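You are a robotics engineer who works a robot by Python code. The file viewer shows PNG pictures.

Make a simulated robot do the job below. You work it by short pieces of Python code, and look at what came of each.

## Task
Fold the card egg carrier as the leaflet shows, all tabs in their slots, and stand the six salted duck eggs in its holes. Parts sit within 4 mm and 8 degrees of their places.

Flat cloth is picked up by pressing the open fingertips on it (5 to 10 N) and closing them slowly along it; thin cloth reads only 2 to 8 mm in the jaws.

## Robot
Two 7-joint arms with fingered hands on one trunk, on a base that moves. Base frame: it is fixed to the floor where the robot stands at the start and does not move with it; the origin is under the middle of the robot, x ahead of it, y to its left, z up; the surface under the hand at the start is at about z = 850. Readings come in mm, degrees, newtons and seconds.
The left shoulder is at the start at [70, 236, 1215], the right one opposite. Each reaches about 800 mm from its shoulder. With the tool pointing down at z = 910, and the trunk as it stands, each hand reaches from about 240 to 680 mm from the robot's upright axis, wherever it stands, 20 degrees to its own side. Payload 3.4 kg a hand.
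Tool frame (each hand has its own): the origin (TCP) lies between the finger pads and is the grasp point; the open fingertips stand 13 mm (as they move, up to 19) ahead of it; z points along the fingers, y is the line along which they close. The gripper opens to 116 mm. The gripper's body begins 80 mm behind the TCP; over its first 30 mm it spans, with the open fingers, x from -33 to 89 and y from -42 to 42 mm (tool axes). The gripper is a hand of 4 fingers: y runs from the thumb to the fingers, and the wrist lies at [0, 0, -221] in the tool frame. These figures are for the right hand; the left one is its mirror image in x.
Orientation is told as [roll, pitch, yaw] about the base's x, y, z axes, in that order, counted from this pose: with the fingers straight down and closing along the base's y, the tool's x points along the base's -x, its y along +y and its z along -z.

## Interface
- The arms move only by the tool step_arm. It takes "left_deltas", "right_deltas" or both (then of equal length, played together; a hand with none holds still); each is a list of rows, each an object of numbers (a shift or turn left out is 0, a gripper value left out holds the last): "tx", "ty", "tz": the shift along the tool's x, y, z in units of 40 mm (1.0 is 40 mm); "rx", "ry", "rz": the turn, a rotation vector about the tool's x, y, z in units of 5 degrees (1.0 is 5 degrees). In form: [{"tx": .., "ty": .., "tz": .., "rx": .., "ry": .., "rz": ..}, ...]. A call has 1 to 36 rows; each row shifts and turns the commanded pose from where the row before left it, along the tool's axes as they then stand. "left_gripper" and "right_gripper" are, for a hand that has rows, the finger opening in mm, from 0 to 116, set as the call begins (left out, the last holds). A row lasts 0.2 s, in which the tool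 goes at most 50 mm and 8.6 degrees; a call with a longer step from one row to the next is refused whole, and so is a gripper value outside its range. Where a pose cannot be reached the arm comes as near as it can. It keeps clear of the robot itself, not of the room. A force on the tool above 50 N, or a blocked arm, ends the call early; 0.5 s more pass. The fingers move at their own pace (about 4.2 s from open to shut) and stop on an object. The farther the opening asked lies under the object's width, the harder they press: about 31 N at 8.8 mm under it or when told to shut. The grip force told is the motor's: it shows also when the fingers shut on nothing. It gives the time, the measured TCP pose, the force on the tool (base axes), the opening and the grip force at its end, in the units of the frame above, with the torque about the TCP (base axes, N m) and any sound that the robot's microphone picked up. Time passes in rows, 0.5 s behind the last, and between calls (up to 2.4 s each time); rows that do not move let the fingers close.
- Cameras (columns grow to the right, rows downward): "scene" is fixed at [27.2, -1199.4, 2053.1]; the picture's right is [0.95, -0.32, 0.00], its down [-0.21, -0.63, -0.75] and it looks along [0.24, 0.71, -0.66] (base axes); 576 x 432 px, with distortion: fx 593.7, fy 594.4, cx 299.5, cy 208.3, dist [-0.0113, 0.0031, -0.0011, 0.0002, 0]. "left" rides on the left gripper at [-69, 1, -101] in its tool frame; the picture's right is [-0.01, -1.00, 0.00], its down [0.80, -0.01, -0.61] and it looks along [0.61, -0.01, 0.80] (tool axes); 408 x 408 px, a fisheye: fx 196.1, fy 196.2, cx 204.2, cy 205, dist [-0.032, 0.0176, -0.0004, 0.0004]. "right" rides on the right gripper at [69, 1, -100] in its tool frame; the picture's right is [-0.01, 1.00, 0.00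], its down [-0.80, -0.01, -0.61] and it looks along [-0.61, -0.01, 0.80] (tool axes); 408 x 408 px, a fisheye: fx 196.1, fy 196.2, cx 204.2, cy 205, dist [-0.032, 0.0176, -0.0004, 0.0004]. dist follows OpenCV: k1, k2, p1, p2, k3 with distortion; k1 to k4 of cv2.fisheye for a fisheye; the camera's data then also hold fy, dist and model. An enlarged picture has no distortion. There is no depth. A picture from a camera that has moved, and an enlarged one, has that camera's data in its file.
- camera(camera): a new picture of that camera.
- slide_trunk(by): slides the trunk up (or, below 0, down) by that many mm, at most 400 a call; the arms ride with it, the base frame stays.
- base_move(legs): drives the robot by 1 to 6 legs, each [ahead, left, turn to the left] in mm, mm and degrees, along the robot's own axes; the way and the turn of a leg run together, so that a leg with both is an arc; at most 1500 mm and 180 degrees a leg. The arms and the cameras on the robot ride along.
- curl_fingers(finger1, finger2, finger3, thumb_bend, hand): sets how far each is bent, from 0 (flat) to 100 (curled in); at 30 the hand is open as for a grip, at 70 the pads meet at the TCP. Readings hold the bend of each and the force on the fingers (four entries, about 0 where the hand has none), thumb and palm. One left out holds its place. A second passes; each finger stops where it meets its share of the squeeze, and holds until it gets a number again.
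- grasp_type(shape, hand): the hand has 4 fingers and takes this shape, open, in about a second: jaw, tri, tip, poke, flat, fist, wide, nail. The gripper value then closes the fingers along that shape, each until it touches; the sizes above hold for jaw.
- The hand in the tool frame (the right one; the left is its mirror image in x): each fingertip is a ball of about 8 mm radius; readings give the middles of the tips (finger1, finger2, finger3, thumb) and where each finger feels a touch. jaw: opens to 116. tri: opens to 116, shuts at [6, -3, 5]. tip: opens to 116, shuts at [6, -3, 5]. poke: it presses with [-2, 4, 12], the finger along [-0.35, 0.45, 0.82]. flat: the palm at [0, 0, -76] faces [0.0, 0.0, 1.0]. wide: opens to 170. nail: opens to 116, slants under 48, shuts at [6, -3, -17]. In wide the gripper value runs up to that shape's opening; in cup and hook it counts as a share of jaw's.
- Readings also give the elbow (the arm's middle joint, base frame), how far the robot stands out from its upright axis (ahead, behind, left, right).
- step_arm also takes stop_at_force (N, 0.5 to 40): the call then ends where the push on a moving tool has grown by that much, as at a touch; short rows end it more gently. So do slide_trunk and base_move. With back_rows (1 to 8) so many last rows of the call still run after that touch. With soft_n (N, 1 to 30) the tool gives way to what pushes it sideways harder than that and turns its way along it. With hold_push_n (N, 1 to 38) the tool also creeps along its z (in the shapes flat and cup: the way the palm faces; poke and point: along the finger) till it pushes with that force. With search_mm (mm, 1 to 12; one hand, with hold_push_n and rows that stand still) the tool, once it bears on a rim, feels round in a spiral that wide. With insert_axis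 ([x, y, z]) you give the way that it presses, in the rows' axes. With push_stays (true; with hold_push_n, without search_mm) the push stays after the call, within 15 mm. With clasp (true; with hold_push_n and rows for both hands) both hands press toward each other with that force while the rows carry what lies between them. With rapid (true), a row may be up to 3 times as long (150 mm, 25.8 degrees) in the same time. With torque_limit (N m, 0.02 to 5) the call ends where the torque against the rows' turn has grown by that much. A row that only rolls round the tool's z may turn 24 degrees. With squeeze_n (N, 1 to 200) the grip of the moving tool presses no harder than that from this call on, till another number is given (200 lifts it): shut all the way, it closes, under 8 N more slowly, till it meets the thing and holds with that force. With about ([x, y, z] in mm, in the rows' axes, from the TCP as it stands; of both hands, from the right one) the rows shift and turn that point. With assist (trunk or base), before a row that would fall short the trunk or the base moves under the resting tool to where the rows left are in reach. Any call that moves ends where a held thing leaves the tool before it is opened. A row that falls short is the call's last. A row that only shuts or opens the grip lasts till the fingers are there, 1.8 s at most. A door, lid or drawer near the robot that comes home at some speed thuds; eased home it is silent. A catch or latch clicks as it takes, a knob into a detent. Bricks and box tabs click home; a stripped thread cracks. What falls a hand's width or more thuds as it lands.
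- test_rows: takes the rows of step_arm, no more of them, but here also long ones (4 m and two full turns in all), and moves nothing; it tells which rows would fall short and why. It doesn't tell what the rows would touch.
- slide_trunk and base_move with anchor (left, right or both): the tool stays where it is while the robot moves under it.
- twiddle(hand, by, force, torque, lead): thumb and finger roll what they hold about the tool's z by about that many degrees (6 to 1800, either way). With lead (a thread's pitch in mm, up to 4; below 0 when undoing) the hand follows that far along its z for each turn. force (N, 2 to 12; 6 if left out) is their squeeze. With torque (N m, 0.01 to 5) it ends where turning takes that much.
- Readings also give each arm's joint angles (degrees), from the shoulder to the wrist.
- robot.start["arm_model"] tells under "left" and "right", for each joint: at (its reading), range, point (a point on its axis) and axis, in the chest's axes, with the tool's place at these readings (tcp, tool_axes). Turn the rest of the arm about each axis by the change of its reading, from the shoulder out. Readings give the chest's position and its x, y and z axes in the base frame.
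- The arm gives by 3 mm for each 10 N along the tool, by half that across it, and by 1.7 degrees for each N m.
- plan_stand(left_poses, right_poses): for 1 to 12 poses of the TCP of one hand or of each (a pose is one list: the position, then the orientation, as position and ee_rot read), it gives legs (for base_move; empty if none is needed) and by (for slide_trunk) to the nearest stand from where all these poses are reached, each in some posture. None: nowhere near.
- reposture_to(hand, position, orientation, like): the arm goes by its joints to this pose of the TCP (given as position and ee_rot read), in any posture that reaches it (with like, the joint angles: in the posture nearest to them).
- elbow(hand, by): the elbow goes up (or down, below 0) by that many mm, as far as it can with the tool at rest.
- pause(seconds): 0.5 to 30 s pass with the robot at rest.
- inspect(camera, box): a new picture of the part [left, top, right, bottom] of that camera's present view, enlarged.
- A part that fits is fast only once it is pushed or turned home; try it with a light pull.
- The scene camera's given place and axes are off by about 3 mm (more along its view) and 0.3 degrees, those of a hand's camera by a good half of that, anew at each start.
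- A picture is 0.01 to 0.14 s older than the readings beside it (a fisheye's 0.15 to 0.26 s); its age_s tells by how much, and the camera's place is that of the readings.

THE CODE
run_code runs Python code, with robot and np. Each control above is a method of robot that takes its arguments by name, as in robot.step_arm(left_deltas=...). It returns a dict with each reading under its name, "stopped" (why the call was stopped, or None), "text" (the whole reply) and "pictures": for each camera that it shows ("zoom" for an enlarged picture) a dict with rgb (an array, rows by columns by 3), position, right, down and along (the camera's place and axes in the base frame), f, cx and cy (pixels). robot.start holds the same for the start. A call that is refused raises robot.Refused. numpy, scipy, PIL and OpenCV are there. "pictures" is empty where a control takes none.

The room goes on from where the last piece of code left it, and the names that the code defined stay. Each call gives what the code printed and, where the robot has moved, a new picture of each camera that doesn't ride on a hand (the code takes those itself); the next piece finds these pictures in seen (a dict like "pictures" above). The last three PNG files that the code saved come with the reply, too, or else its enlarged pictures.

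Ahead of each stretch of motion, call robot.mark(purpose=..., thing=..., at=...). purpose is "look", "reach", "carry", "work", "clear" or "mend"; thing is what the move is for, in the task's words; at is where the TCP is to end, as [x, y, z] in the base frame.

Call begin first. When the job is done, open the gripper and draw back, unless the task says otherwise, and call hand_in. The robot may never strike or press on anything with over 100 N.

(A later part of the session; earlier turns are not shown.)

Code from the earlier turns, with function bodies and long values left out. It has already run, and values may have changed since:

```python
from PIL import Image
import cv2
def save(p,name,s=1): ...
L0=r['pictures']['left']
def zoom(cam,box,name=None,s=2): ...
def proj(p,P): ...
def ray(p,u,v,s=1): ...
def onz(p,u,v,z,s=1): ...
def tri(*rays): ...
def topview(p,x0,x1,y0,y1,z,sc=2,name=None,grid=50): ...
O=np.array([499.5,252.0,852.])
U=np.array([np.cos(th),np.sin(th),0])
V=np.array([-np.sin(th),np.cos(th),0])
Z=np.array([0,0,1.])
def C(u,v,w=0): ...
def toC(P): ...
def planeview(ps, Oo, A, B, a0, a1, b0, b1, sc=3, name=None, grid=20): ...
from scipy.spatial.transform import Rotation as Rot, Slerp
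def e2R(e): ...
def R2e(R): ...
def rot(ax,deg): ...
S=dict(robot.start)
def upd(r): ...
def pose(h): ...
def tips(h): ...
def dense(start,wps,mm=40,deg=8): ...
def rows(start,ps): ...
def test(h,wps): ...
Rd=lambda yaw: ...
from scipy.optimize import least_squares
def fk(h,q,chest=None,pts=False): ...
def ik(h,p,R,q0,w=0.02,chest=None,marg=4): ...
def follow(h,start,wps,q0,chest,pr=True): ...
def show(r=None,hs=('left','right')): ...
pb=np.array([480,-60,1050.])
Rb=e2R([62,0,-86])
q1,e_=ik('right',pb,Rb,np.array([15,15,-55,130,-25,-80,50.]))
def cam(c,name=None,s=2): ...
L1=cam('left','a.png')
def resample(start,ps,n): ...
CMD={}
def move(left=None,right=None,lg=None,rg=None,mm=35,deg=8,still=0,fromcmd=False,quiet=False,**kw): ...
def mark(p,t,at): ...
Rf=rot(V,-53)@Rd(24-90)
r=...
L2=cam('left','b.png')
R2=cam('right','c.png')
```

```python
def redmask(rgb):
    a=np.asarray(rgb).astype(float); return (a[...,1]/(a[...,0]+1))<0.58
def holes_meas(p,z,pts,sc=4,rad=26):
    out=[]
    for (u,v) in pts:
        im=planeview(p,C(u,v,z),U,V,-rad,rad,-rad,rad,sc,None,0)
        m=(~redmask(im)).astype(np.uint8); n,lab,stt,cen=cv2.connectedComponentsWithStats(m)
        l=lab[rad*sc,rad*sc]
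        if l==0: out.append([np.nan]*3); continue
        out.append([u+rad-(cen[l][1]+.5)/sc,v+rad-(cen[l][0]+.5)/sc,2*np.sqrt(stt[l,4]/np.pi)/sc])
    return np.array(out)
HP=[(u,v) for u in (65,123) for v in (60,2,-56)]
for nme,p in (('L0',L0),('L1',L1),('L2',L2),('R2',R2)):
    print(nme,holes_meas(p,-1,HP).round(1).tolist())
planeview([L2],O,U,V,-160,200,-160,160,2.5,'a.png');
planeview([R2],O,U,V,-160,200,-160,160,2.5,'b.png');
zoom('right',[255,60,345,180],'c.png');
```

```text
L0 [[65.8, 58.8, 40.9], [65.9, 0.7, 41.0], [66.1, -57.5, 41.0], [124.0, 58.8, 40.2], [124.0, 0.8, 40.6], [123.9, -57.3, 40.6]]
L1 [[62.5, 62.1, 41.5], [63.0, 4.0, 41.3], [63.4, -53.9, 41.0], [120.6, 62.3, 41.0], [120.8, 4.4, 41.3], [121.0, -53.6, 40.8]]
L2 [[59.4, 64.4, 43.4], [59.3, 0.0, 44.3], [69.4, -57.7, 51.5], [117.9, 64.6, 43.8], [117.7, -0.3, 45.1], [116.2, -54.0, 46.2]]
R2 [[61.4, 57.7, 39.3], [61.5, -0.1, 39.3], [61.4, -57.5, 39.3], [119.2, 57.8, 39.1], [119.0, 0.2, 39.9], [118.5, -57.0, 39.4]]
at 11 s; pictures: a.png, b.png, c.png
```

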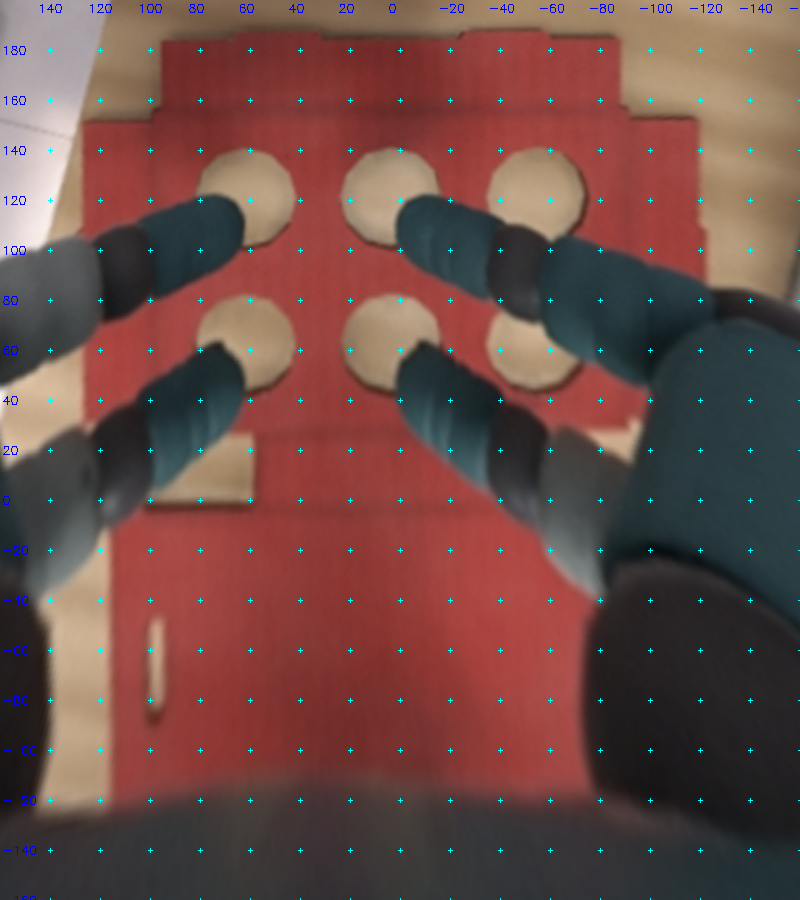

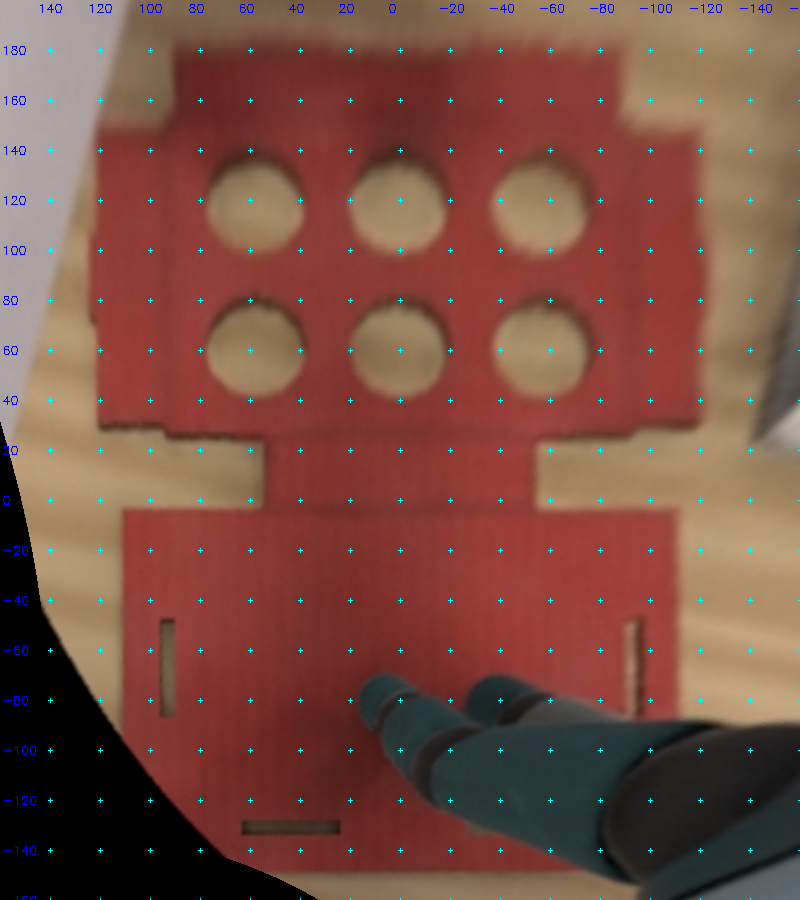

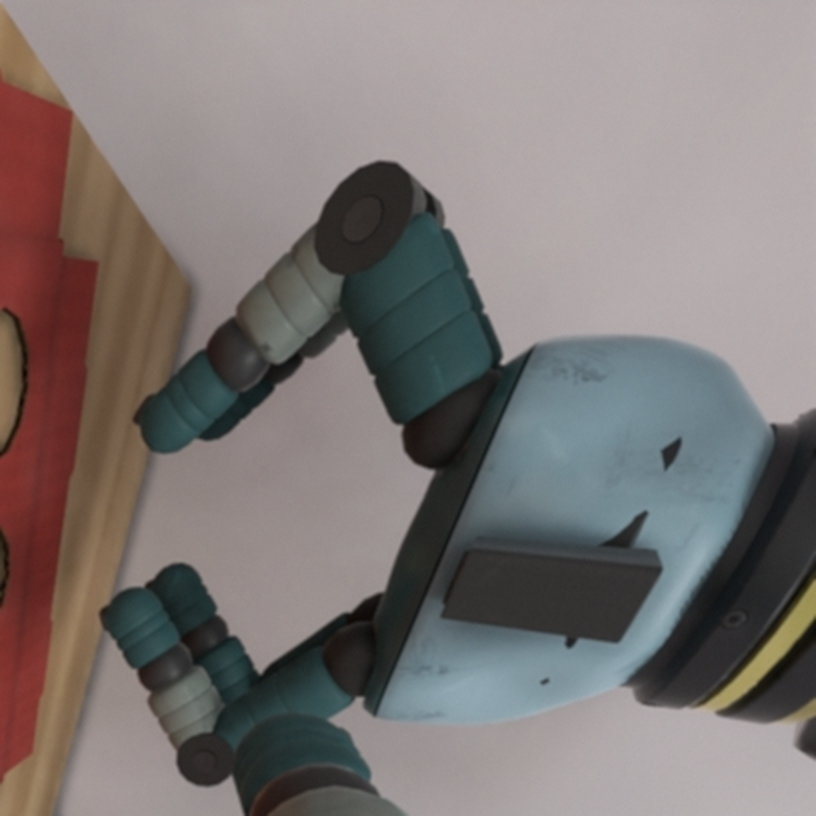

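```python
O=O-3*U+2.5*V
r=move(left=[(C(98,30,14),Rd(24)),(C(94.7,30.2,0),Rd(24))],right=[(C(-58,-1.5,68),Rf)],lg=40,mm=12,still=1)
mark('work','card egg carrier (hold its base down)',C(-58,-1.5,58))
r=move(right=[(C(-58,-1.5,54),Rf)],mm=1.2,stop_at_force=8)
print(toC(tips('left')),toC(tips('right')),S['right_fingertips'])
L3=cam('left','a.png'); zoom('left',[140,110,270,240],'b.png'); zoom('right',[180,70,280,170],'c.png');
```

```text
stopped: None t 13.1
{"left joints allow a turn about the tool's z of": [130.0, -210.0], "right joints allow a turn about the tool's z of": [130.0, -240.0]}
left C [90.9 32.8  0.5] rot [0.3, 0.3, 23.7] F(uvz) [ 0.5 -0.2  0.2] M [0.01, -0.01, 0.02] w 40.4 gf 0.0 ff [0.1, 0.0, 0.0, 0.1, 0.1, 0.0]
right C [-59.2  -3.1  69.7] rot [53.2, 0.2, -65.8] F(uvz) [-0.  -0.1  0.3] M [-0.02, 0.02, 0.0] w 116.1 gf 0.0 ff [0.0, 0.0, 0.0, 0.0, 0.0, 0.0]
stopped: stopped in row 8 (right hand): the force on the tool changed by as much as was asked; the commanded pose now lies on the row's line, as far along as the tool got t 15.2
{'right_touch': [None, None, [-18.6, -73.1, 10.9], [19.2, -72.7, 9.7]], "right joints allow a turn about the tool's z of": [130.0, -240.0], 'stopped in row 8 (right hand)': "the force on the tool changed by as much as was asked; the commanded pose now lies on the row's line, as far along as the tool got"}
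left C [90.9 32.7  0.5] rot [0.3, 0.3, 23.7] F(uvz) [ 0.6 -0.2  0.3] M [0.01, 0.02, 0.03] w 40.4 gf 0.0 ff [0.0, 0.1, 0.0, 0.0, 0.0, 0.0]
right C [-59.9  -1.4  65.4] rot [52.8, 0.1, -65.6] F(uvz) [ 1.3 -1.1  5.8] M [-0.1, 0.12, 0.02] w 116.2 gf 0.0 ff [0.0, 0.0, 2.6, 0.0, 2.7, 0.0]
[[110.   58.6  16.4]
 [ 71.6  59.3  16.3]
 [ 72.3   6.5  16.6]
 [109.4   6.   16.7]] [[-15.8  17.9 114.7]
 [-15.6 -20.5 114.7]
 [-95.  -20.9  10.7]
 [-94.8  16.7  10.9]] [[19.1, 66.0, 5.4], [-19.3, 66.0, 5.3], [-19.3, -64.8, 5.0], [18.3, -64.5, 5.3]]
at 15 s; pictures: scene, a.png, b.png, c.png
```

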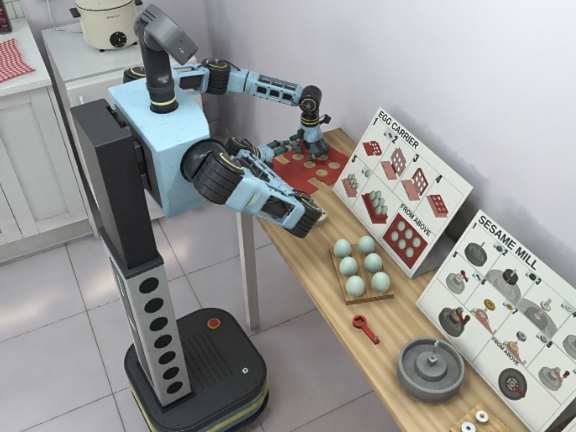

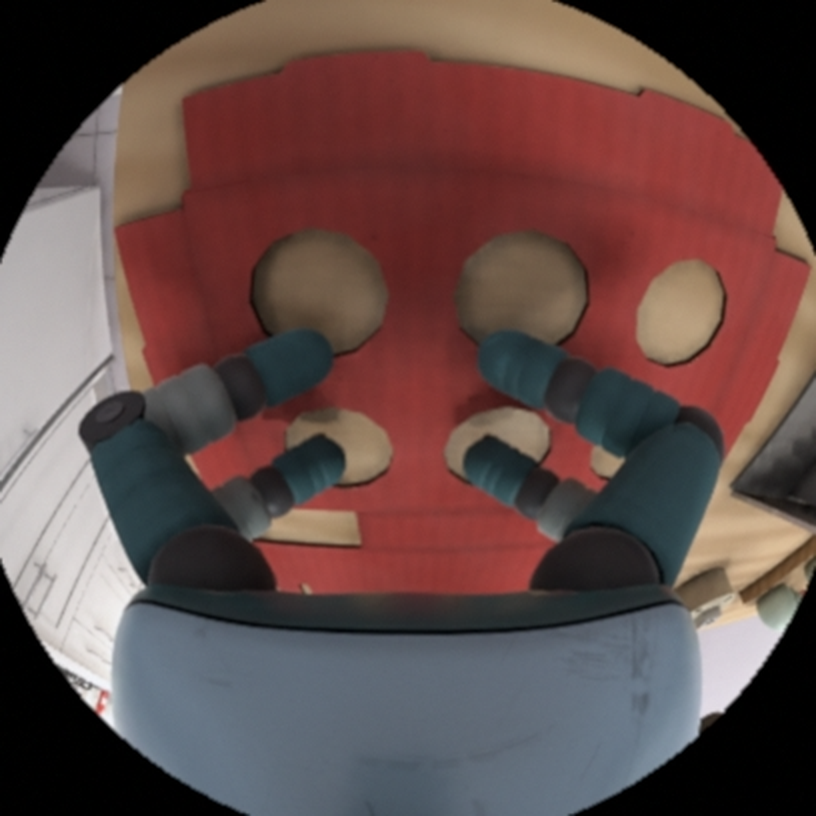

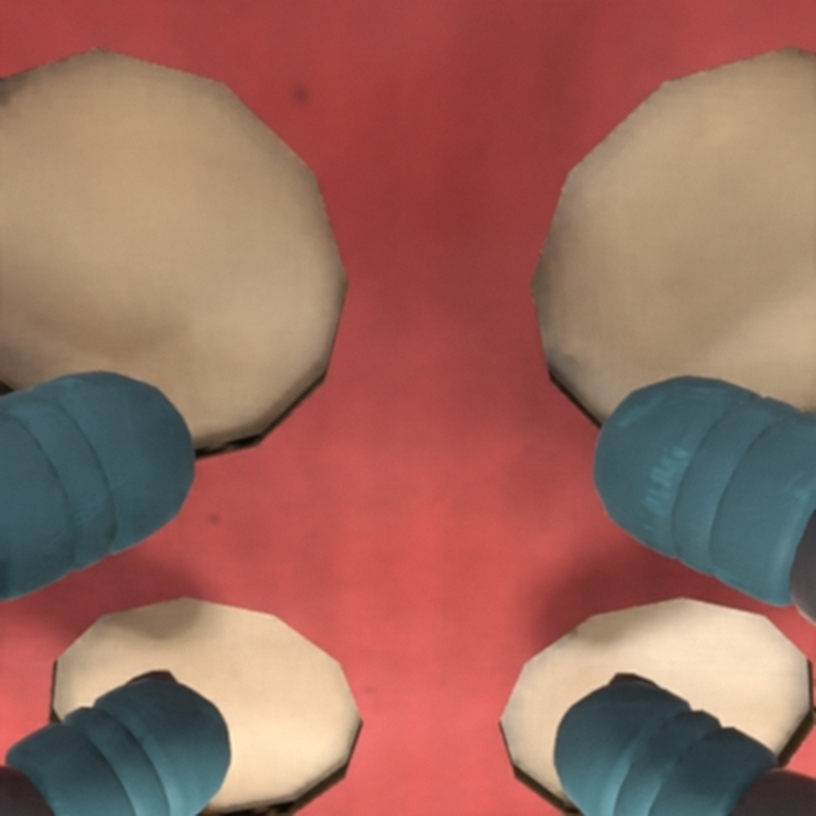

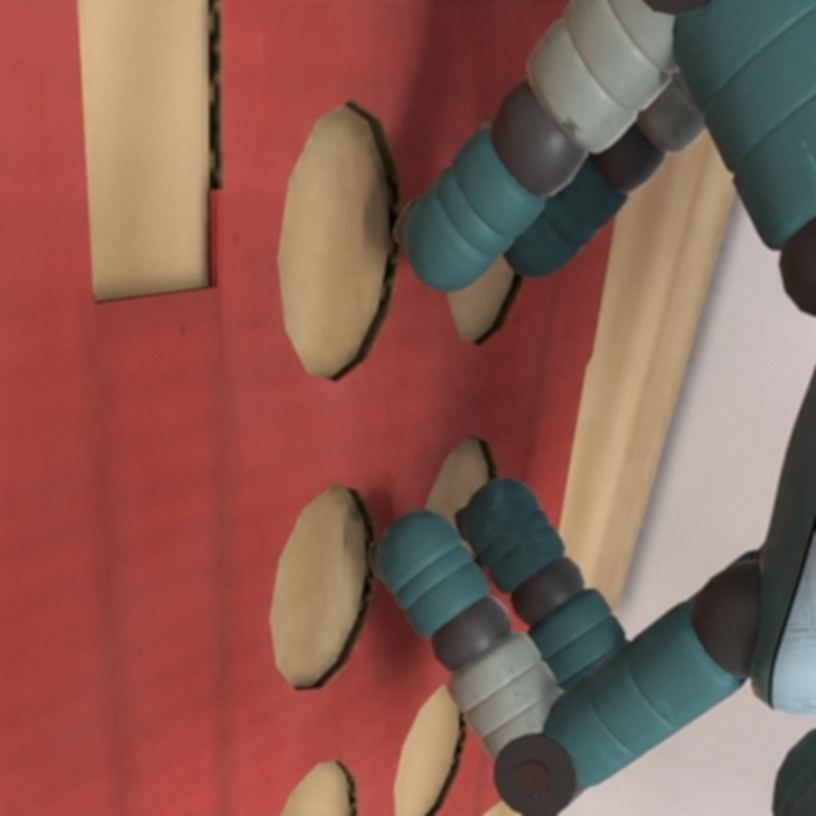

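```python
zA=zoom('left',[115,100,305,290])
im=planeview([zA],O+1*Z,U,V,20,170,-40,100,6,None,10)
for t in toC(tips('left')): cv2.circle(im,(int((100-t[1])*6),int((170-t[0])*6)),6,(255,255,0),2)
Image.fromarray(im).save('a.png')
```

```text
at 15 s; pictures: a.png
```

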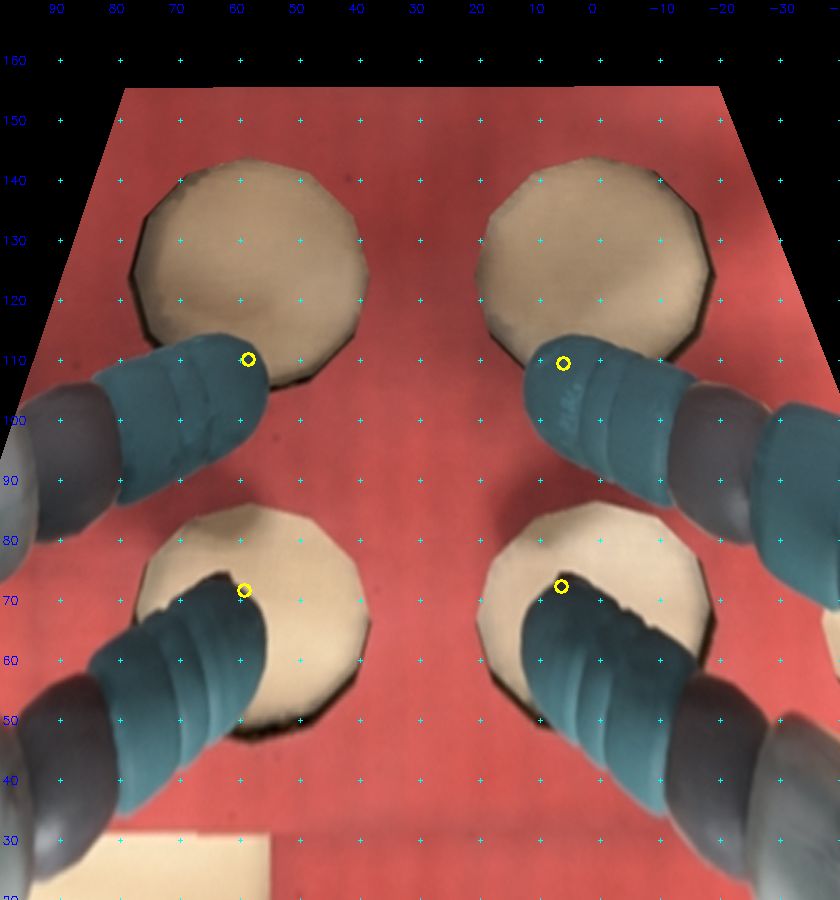

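```python
mark('reach','card egg carrier (deck, by its holes)',C(95.3,29.6,-9))
pr,Rr=pose('right')
r=move(left=[(C(95.3,29.8,-4.5),Rd(24))],right=[(pr-1.6*Z,Rr)],mm=4,still=1)
print(toC(tips('left')))
```

```text
stopped: None t 16.2
{'right_touch': [None, None, [-19.6, -73.7, 9.8], [18.1, -72.9, 10.0]], "left joints allow a turn about the tool's z of": [130.0, -210.0], "right joints allow a turn about the tool's z of": [130.0, -240.0]}
left C [95.2 30.  -5.3] rot [0.0, 0.0, 24.2] F(uvz) [-0.6 -0.7 -0.5] M [-0.02, 0.01, 0.0] w 40.4 gf 0.1 ff [0.0, 0.0, 0.1, 0.1, 0.0, 0.0]
right C [-59.8  -1.6  65.5] rot [52.8, 0.2, -65.6] F(uvz) [ 0.5 -2.4 12.1] M [-0.23, 0.39, 0.12] w 116.2 gf 0.1 ff [0.0, 0.1, 3.5, 0.0, 8.1, 0.0]
[[114.   56.2  10.6]
 [ 75.6  56.5  10.3]
 [ 76.7   3.7  10.8]
 [113.8   3.6  11.1]]
at 16 s; pictures: scene
```

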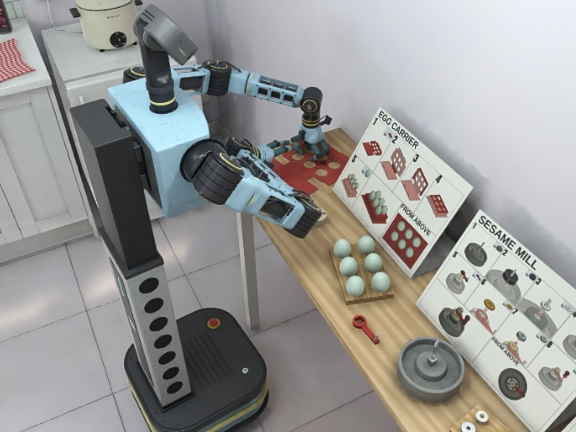

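```python
r=move(left=[],still=8,hold_push_n=3)
print(toC(tips('left')))
r=move(left=[],still=10,hold_push_n=3,lg=0,squeeze_n=8)
print(toC(tips('left')))
zoom('left',[140,110,270,240],'b.png'); zoom('right',[180,70,280,170],'c.png');
```

```text
stopped: None t 18.4
{'left_mean force': [0.15, 0.02, 1.87], 'left_touch': [[-18.4, 25.6, -7.1], [19.0, 25.0, -7.0], [19.6, -25.2, -7.3], [-18.3, -25.2, -7.1]], 'right_mean force': [0.58, -1.1, 11.2], 'right_touch': [None, None, [-19.9, -73.0, 9.6], [17.0, -73.7, 9.5]], "left joints allow a turn about the tool's z of": [130.0, -210.0]}
left C [96.3 28.4 -9.3] rot [0.0, -0.1, 24.2] F(uvz) [-0.5  0.2  4.2] M [-0.02, -0.04, 0.03] w 39.4 gf 0.1 ff [1.0, 1.2, 0.9, 0.0, 1.2, 0.0]
right C [-59.8  -1.4  65.5] rot [52.8, 0.1, -65.6] F(uvz) [ 0.1 -1.8 11. ] M [-0.19, 0.31, 0.08] w 115.3 gf 0.2 ff [0.1, 0.1, 3.7, 0.0, 7.2, 0.0]
[[115.1  54.6   6.6]
 [ 76.7  54.9   6.3]
 [ 77.8   2.1   6.8]
 [114.9   2.    7.1]]
stopped: None t 22.2
{'left_mean force': [-2.8, -2.63, 3.35], 'left_touch': [[-14.1, 12.8, -8.7], [14.0, 17.8, -7.9], [13.8, -19.2, -8.1], [-13.9, -13.9, -8.7]], 'right_mean force': [-0.04, 0.43, 10.89], 'right_touch': [None, None, [-19.8, -74.2, 9.6], [17.2, -75.0, 9.6]], "left joints allow a turn about the tool's z of": [130.0, -210.0]}
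left C [93.9 28.7 -9.7] rot [0.0, 0.0, 24.3] F(uvz) [-3.5 -1.2  2.7] M [0.0, -0.01, 0.05] w 18.4 gf 7.8 ff [7.4, 13.2, 9.6, 0.1, 9.4, 0.0]
right C [-60.2  -0.8  65.8] rot [52.7, 0.2, -65.7] F(uvz) [-0.3  0.1 11.4] M [-0.15, 0.3, 0.02] w 115.9 gf 0.1 ff [0.0, 0.0, 5.8, 0.0, 4.9, 0.0]
[[112.   43.6   7.7]
 [ 74.9  48.9   7.5]
 [ 75.2   7.2   7.5]
 [112.8  12.9   7.3]]
at 22 s; pictures: scene, b.png, c.png
```

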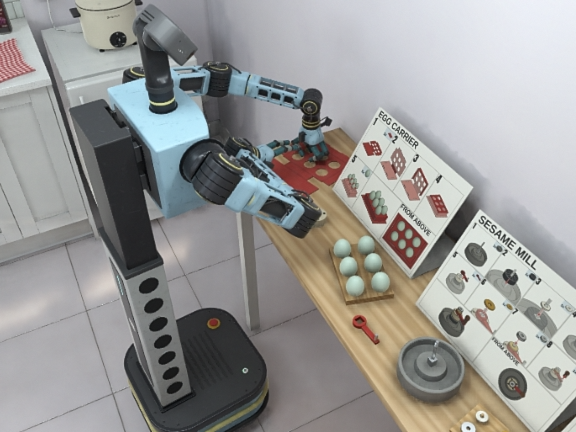

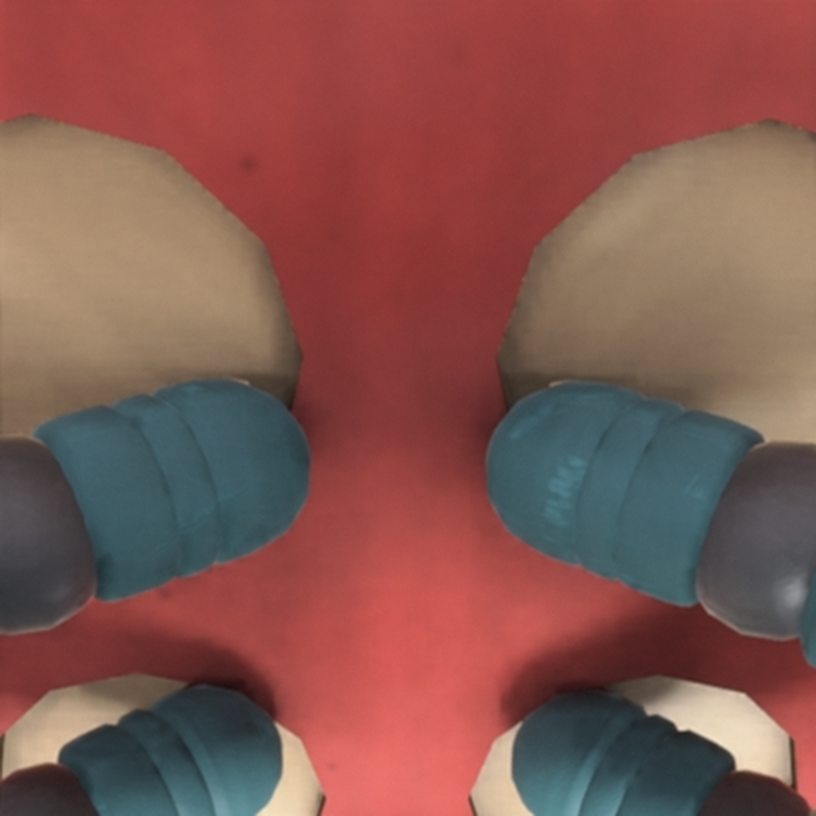

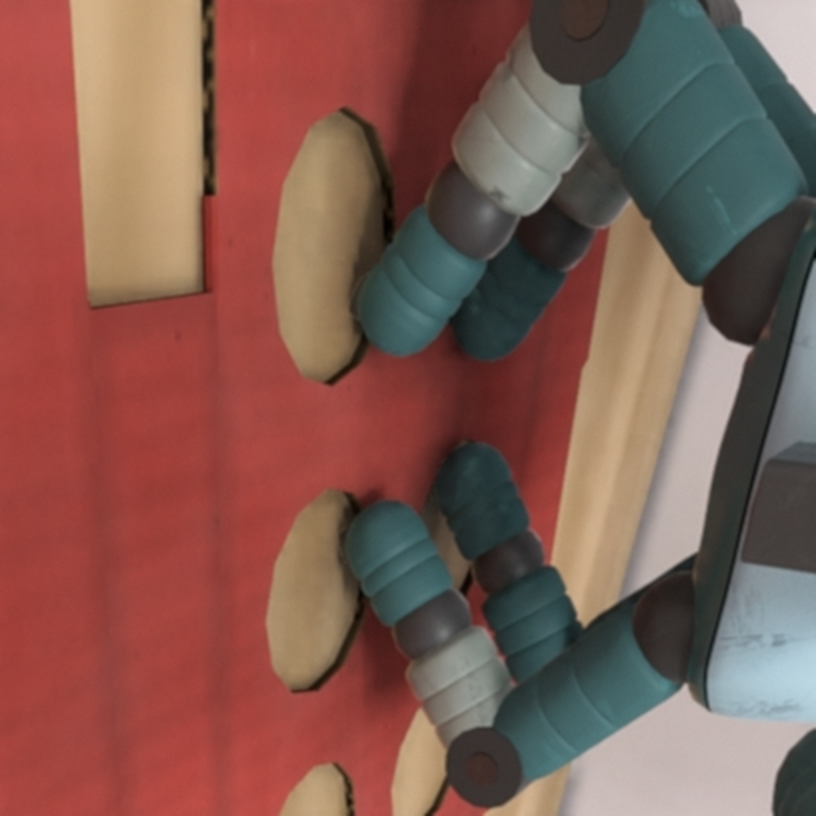

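```python
G0=pose('left'); H1=C(0,0,-0.5)
def arc(P,c,ax,a0,a1,n,k=1.0):
    return [(c+rot(ax,a)@(P[0]-c),rot(ax,a*k)@P[1]) for a in np.linspace(a0,a1,n+1)[1:]]
mark('work','card egg carrier (fold the back wall up)',H1+rot(V,-55)@(G0[0]-H1))
r=move(left=arc(G0,H1,V,0,-20,7),still=2)
zoom('left',[140,110,270,240],'b.png'); R3=cam('right','c.png');
```

```text
stopped: None t 24.7
{'left_mean force': [0.68, -0.35, -1.31], 'left_touch': [[-14.5, 13.5, -9.2], [13.4, 18.7, -8.4], [14.2, -19.2, -7.4], [-13.8, -13.6, -8.0]], 'right_mean force': [-0.36, -0.26, 10.73], 'right_touch': [None, None, [-20.0, -74.1, 9.8], [17.7, -74.4, 10.7]], "left joints allow a turn about the tool's z of": [160.0, -220.0]}
left C [93.7 29.8 22.1] rot [-0.1, -19.9, 24.2] F(uvz) [ 0.4  0.  -0.4] M [-0.1, 0.01, 0.14] w 18.2 gf 7.8 ff [8.0, 13.7, 7.4, 0.0, 10.1, 0.0]
right C [-61.5  -0.6  66.7] rot [52.7, 0.2, -65.7] F(uvz) [-1.  -1.2 11.4] M [-0.16, 0.47, 0.13] w 115.9 gf 0.1 ff [0.0, 0.0, 3.1, 0.0, 8.0, 0.0]
at 25 s; pictures: scene, b.png, c.png
```

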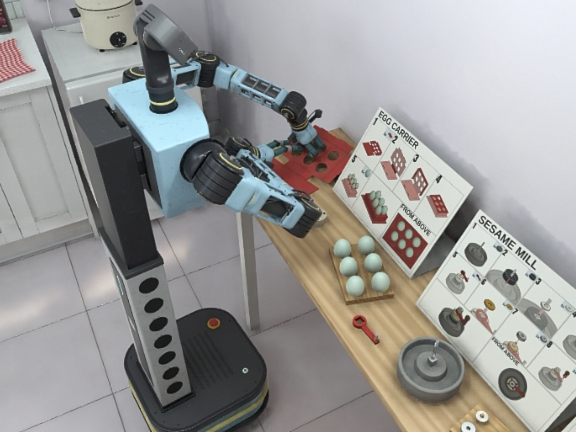

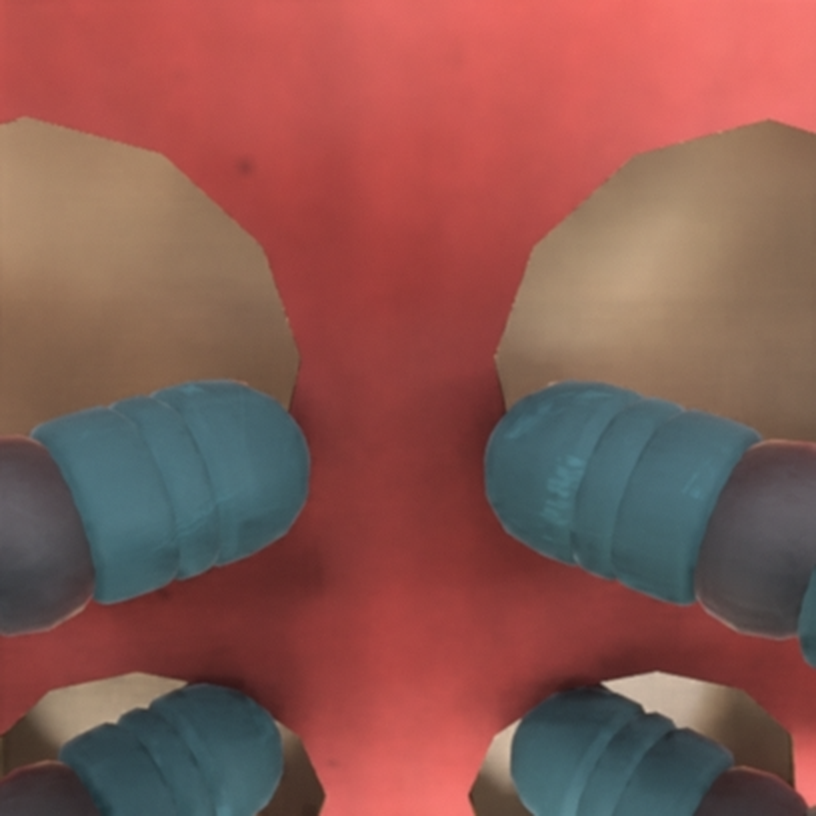

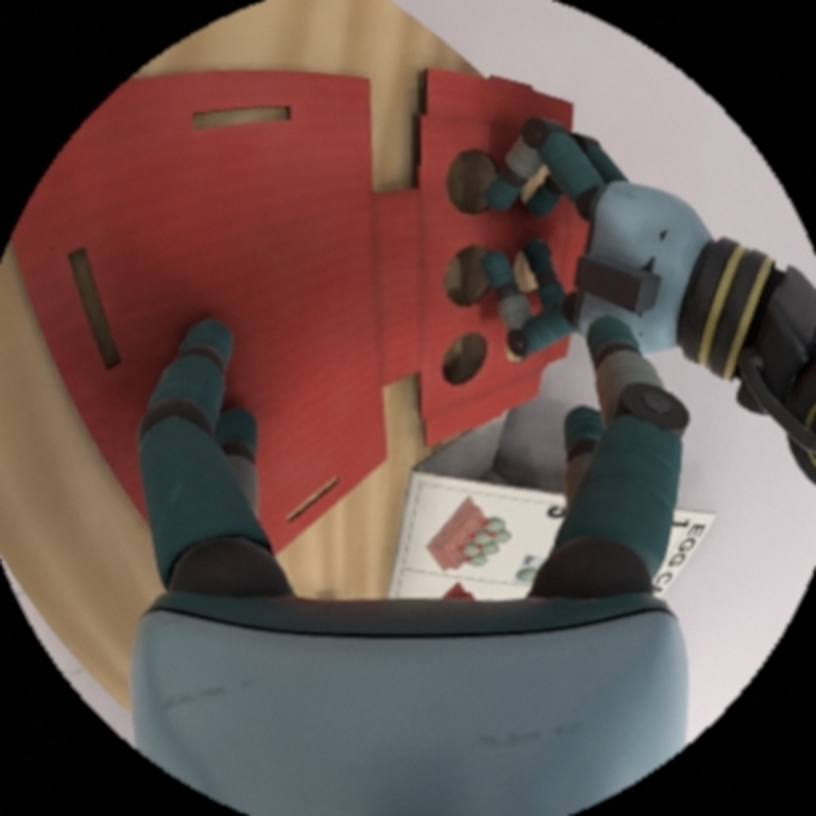

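```python
r=upd(robot.curl_fingers(hand='right',finger1=66,finger2=66)); show(r); print(toC(tips('right')))
test('left',arc(G0,H1,V,-20,-44,6))
R3=cam('right','c.png'); zoom('scene',[240,90,350,200],'b.png');
```

```text
stopped: None t 26.1
{'left_mean force': [1.35, 0.21, -0.58], 'left_touch': [[-13.9, 13.2, -8.8], [13.9, 18.2, -8.0], [13.8, -18.8, -7.7], [-14.4, -13.6, -8.1]], 'right_mean force': [-0.75, -1.12, 11.44], 'right_touch': [None, None, [-18.7, -74.3, 8.8], [16.5, -73.9, 9.2]]}
left C [93.7 29.9 22. ] rot [-0.1, -19.9, 24.2] F(uvz) [ 2.1 -2.  -0.3] M [-0.09, 0.01, 0.18] w 18.2 gf 8.1 ff [7.8, 13.7, 7.4, 0.1, 10.2, 0.0]
right C [-61.6  -0.6  66.8] rot [52.5, -0.1, -65.8] F(uvz) [-1.4 -0.2 11.6] M [-0.37, 0.49, -0.06] w 66.5 gf 6.4 ff [0.0, 0.0, 8.9, 0.0, 3.1, 0.1]
[[-47.2  18.4  74.6]
 [-47.5 -19.5  74.6]
 [-98.3 -19.6  11.1]
 [-98.3  18.3  11. ]]
left every row is in reach
left fingertips at the last pose, as now bent (base frame): [[547.0, 323.0, 935.0], [520.0, 317.0, 908.0], [537.0, 279.0, 909.0], [560.0, 295.0, 935.0]]
at 26 s; pictures: scene, c.png, b.png
```

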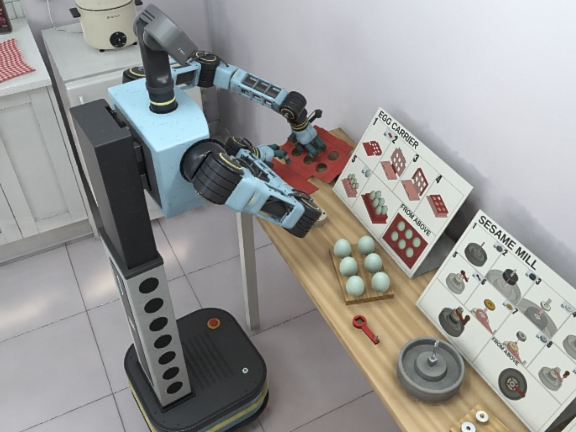

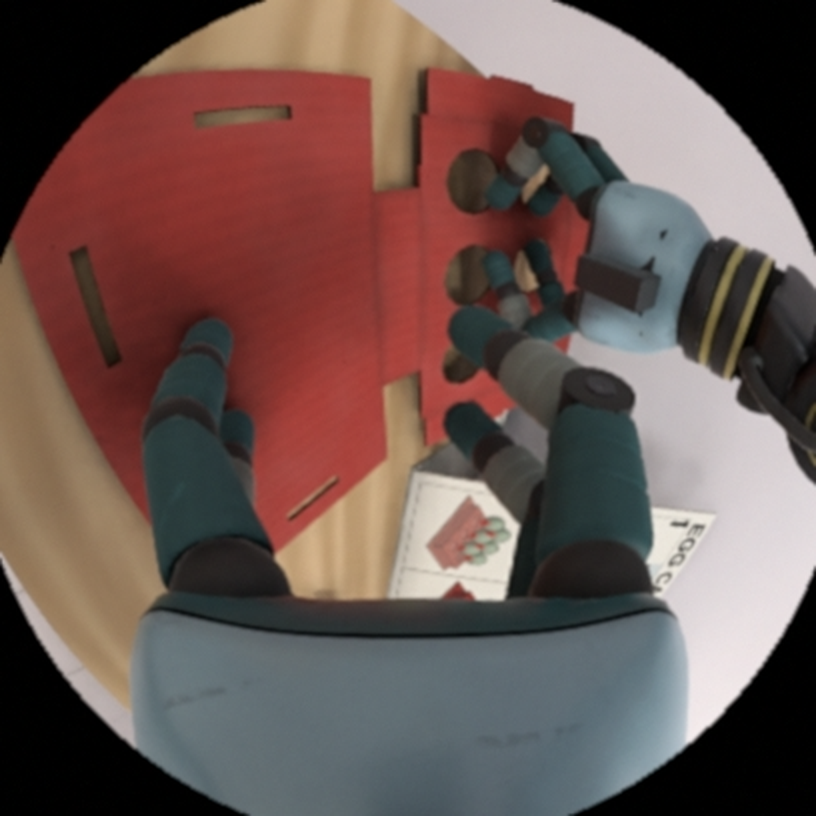

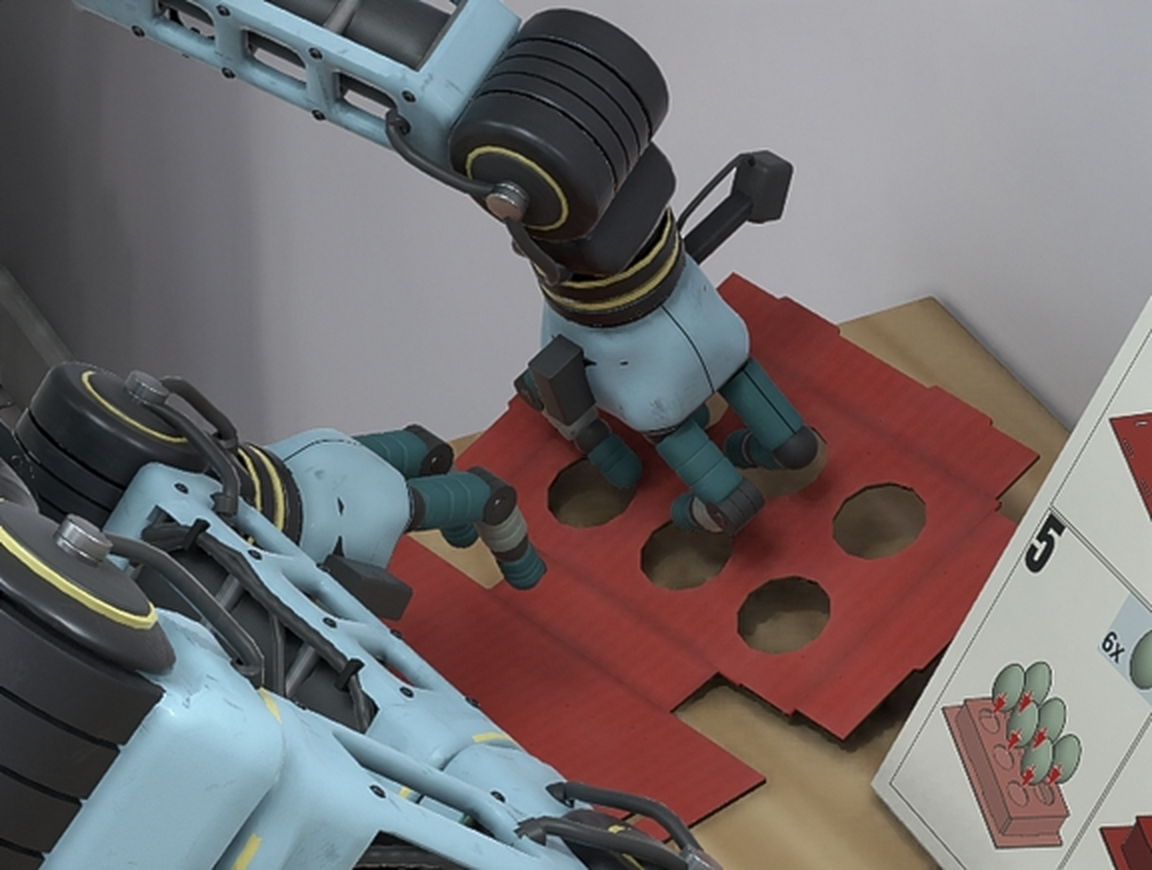

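```python
r=move(left=arc(G0,H1,V,-20,-38,6),still=2,fromcmd=True,stop_at_force=6)
zoom('scene',[240,90,350,200],'a.png');
r=move(left=[],still=3,lg=38,fromcmd=True)
R4=cam('right','c.png'); zs4=zoom('scene',[240,90,350,200],'b.png');
```

```text
stopped: None t 28.1
{'left_mean force': [2.48, 2.12, 0.32], 'left_touch': [[-14.3, 12.6, -9.2], [14.1, 17.5, -8.3], [13.4, -19.2, -7.7], [-13.7, -14.3, -8.2]], 'right_mean force': [-1.11, -1.1, 12.13], 'right_touch': [None, None, [-19.0, -75.5, 8.3], [18.2, -73.4, 10.3]], "left joints allow a turn about the tool's z of": [200.0, -190.0]}
left C [81.4 30.2 48.5] rot [-0.4, -38.1, 24.3] F(uvz) [3.2 1.4 0.2] M [-0.07, 0.04, -0.02] w 18.0 gf 7.3 ff [9.8, 12.0, 7.7, 0.0, 10.1, 0.0]
right C [-61.7  -0.3  66.8] rot [52.4, 0.1, -65.7] F(uvz) [-2.2 -1.  12.1] M [-0.35, 0.45, 0.01] w 65.5 gf 5.9 ff [0.0, 0.1, 7.8, 0.0, 4.6, 0.1]
stopped: None t 30.0
{'left_mean force': [0.39, 0.52, 0.18], 'right_mean force': [-0.97, -0.65, 11.98], 'right_touch': [None, None, [-19.2, -74.4, 10.3], [17.9, -73.1, 9.9]], "left joints allow a turn about the tool's z of": [200.0, -190.0]}
left C [80.7 30.  47.7] rot [-0.4, -38.0, 24.1] F(uvz) [-0.6  1.5 -0.6] M [-0.02, -0.01, 0.02] w 38.3 gf 0.1 ff [0.0, 0.0, 0.0, 0.0, 0.1, 0.0]
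right C [-61.7  -0.4  66.9] rot [52.5, 0.2, -65.8] F(uvz) [-2.  -0.5 12.2] M [-0.28, 0.4, -0.06] w 65.5 gf 6.0 ff [0.1, 0.0, 7.5, 0.0, 4.3, 0.0]
at 30 s; pictures: scene, a.png, c.png, b.png
```

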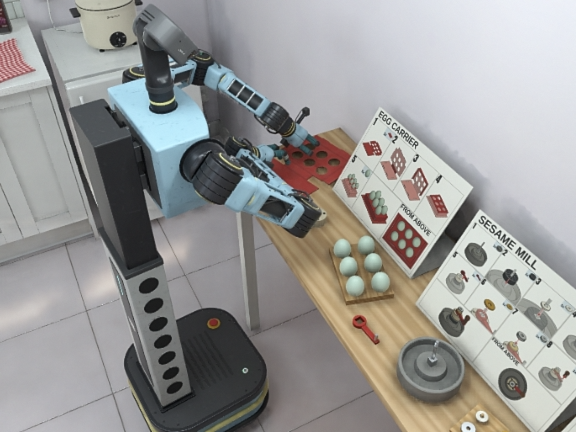

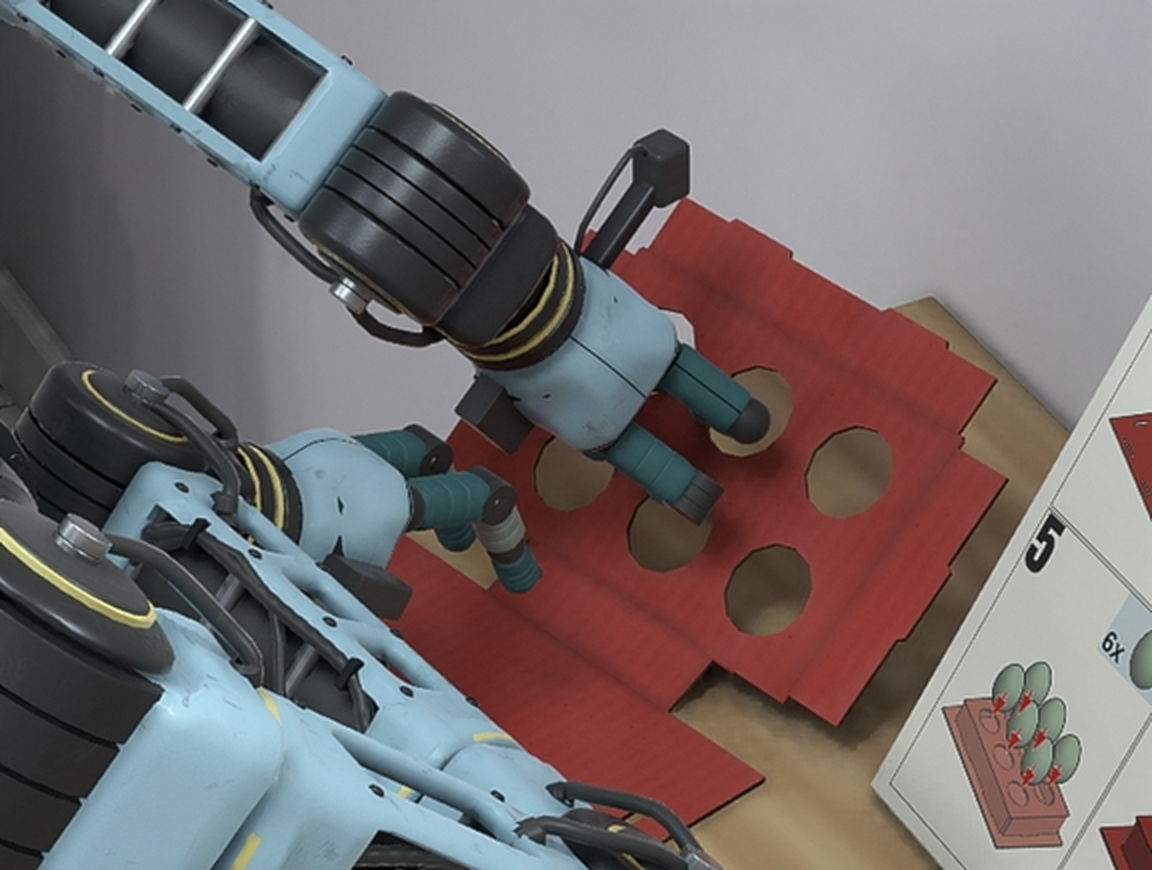

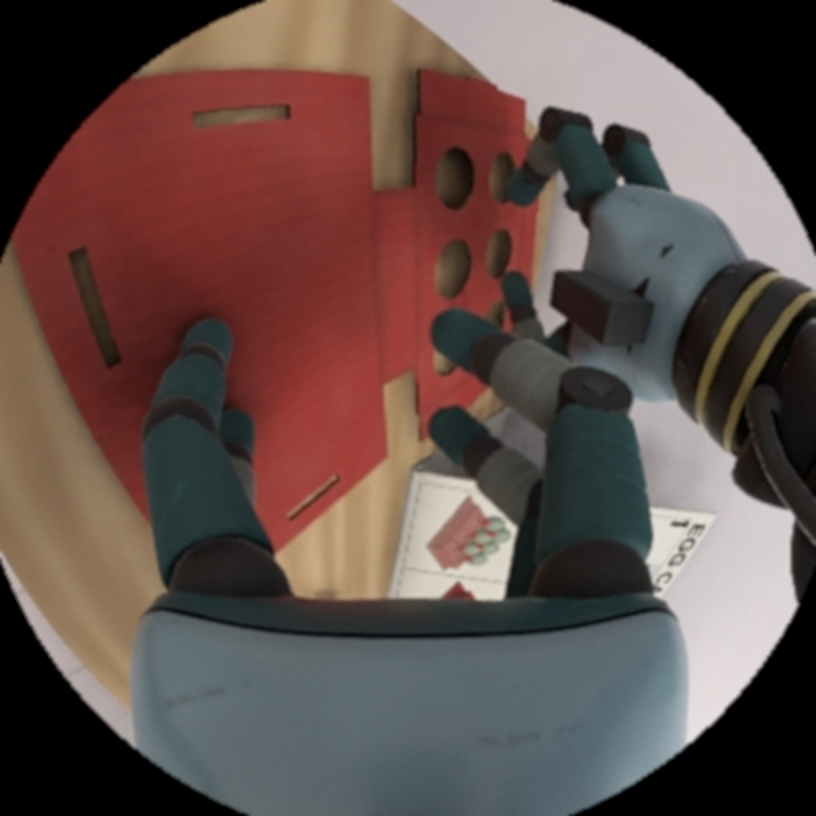

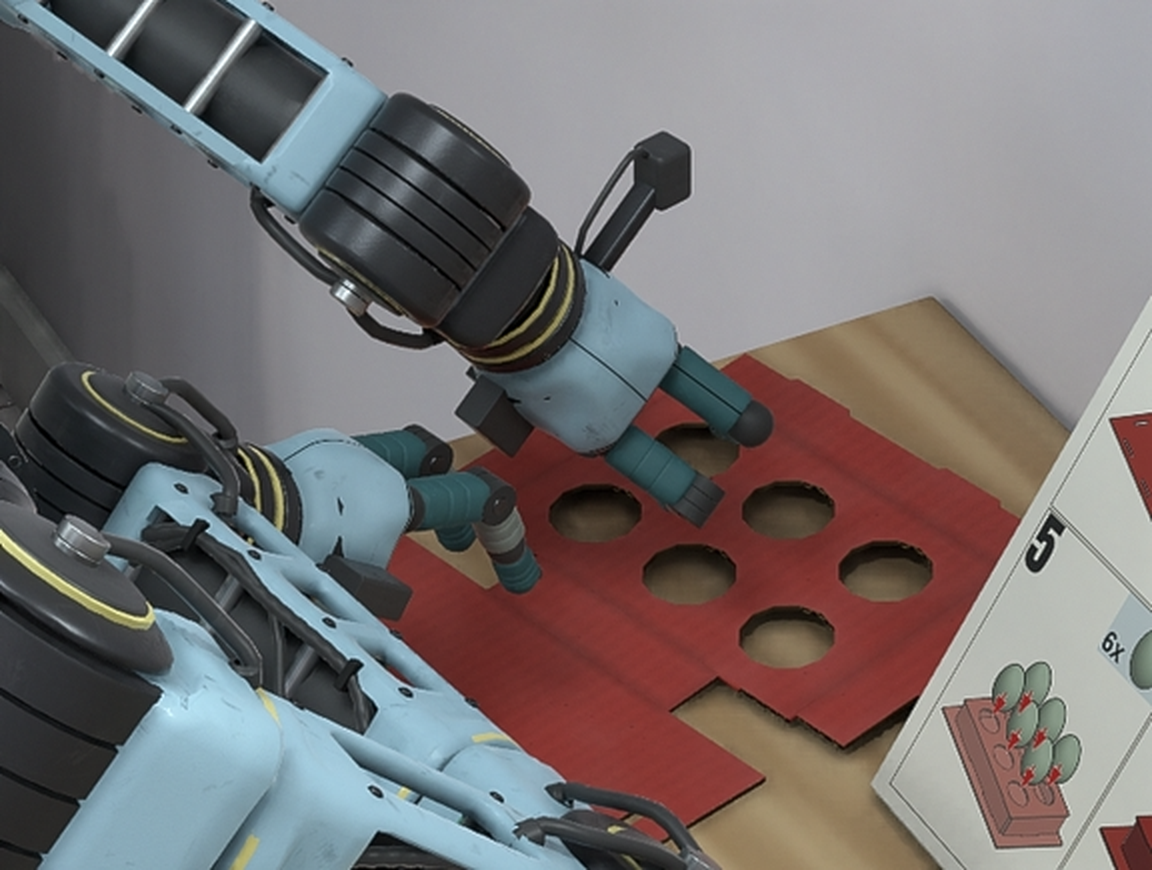

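```python
T=2.8; WH=30.0; DL=128.0; DW=93.7; FH=28.5; TH=31.3; ZM=-0.4
def panels(x):
    # x: du,dv,yaw,h1,h2,hf,hl,hr -> dict name:(origin,A,B,N) N = inner side
    du,dv,yw,h1,h2,hf,hl,hr=x[:8]
    Rz=rot(Z,yw); u=Rz@U; v=Rz@V; o=C(du,dv,ZM+(x[8] if len(x)>8 else 0)); d={'base':(o,u,v,Z)}
    R1=rot(v,-h1); d['wall']=(o,R1@u,v,R1@Z)
    R2=rot(v,-h1-h2); o2=o+WH*R1@u; a=R2@u; n=R2@Z; d['deck']=(o2,a,v,n)
    R3=rot(v,-hf); d['front']=(o2+DL*a,R3@a,v,R3@n)
    for k,s,h in (('left',1,hl),('right',-1,hr)):
        c,sn=np.cos(np.radians(h)),np.sin(np.radians(h)); d[k]=(o2+DL/2*a+s*DW*v,s*v*c+n*sn,a,n*c-s*v*sn)
    return d
def cp(x,k,a,b,n=0):
    o,A,B,N=panels(x)[k]; return o+a*A+b*B+n*N
def rect(a0,a1,b0,b1): return [(a0,b0),(a1,b0),(a1,b1),(a0,b1),(a0,b0)]
side=[(1.4,-60.3),(FH,-60.3),(FH,-18),(TH,-16),(TH,16),(FH,18),(FH,60.3),(1.4,60.3)]
OUT={'base':[[(0,55),(0,111.7),(-146,111.7),(-146,-111.7),(0,-111.7),(0,-55)]]+[rect(-84,-44,s*90.7,s*96.7) for s in(1,-1)]+[rect(-131,-125,s*25,s*65) for s in(1,-1)],
 'wall':[[(0,55),(WH,55)],[(0,-55),(WH,-55)]],
 'deck':[[(0,68),(0,DW)],[(0,-68),(0,-DW)]]+[[(a+20*np.cos(t),b+20*np.sin(t)) for t in np.linspace(0,2*np.pi,13)] for a in(35,93) for b in(-58,0,58)],
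 'front':[[(1.4,-91),(FH,-91),(FH,-63),(TH,-61),(TH,-29),(FH,-27),(FH,27),(TH,29),(TH,61),(FH,63),(FH,91),(1.4,91)]],'left':[side],'right':[side]}
def overlay(p,x,name,s=2,faces=(1,)):
    im=cv2.resize(np.asarray(p['rgb']).astype(np.uint8),None,fx=s,fy=s,interpolation=cv2.INTER_CUBIC); d=panels(x)
    for k,ls in OUT.items():
        o,A,B,N=d[k]; f=np.sign((p['position']-o)@N)
        for l in ls:
            l=np.array(l,float); pts=np.concatenate([np.linspace(l[i],l[i+1],8) for i in range(len(l)-1)])
            P=o+pts[:,:1]*A+pts[:,1:]*B+f*T/2*N
            if 'model' not in p and ((P-p['position'])@p['along']).min()<5: continue
            uv=(proj(p,P)+.5)*s-.5
            cv2.polylines(im,[np.round(np.clip(uv,-2e4,2e4)*16).astype(np.int32)],False,(0,255,255),1,cv2.LINE_AA,4)
    Image.fromarray(im).save(name)
def fitpts(obs,x0,free):
    x=np.array(x0,float)
    def f(y):
        x[free]=y; out=[]
        for p,(uu,vv),m in obs:
            o,d=ray(p,uu,vv,2); out.append(np.cross(cp(x,*m)-o,d))
        return np.concatenate(out)
    s=least_squares(f,x[free].copy()); f(s.x); print('fit',x,'res',np.linalg.norm(s.fun.reshape(-1,3),axis=1)); return x.copy()
L4=cam('left')
X=np.array([0,0,0,11,-2,0,0,0.])
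overlay(L4,X,'a.png'); overlay(R4,X,'b.png'); overlay(zs4,X,'c.png')
```

```text
at 30 s; pictures: a.png, b.png, c.png
```

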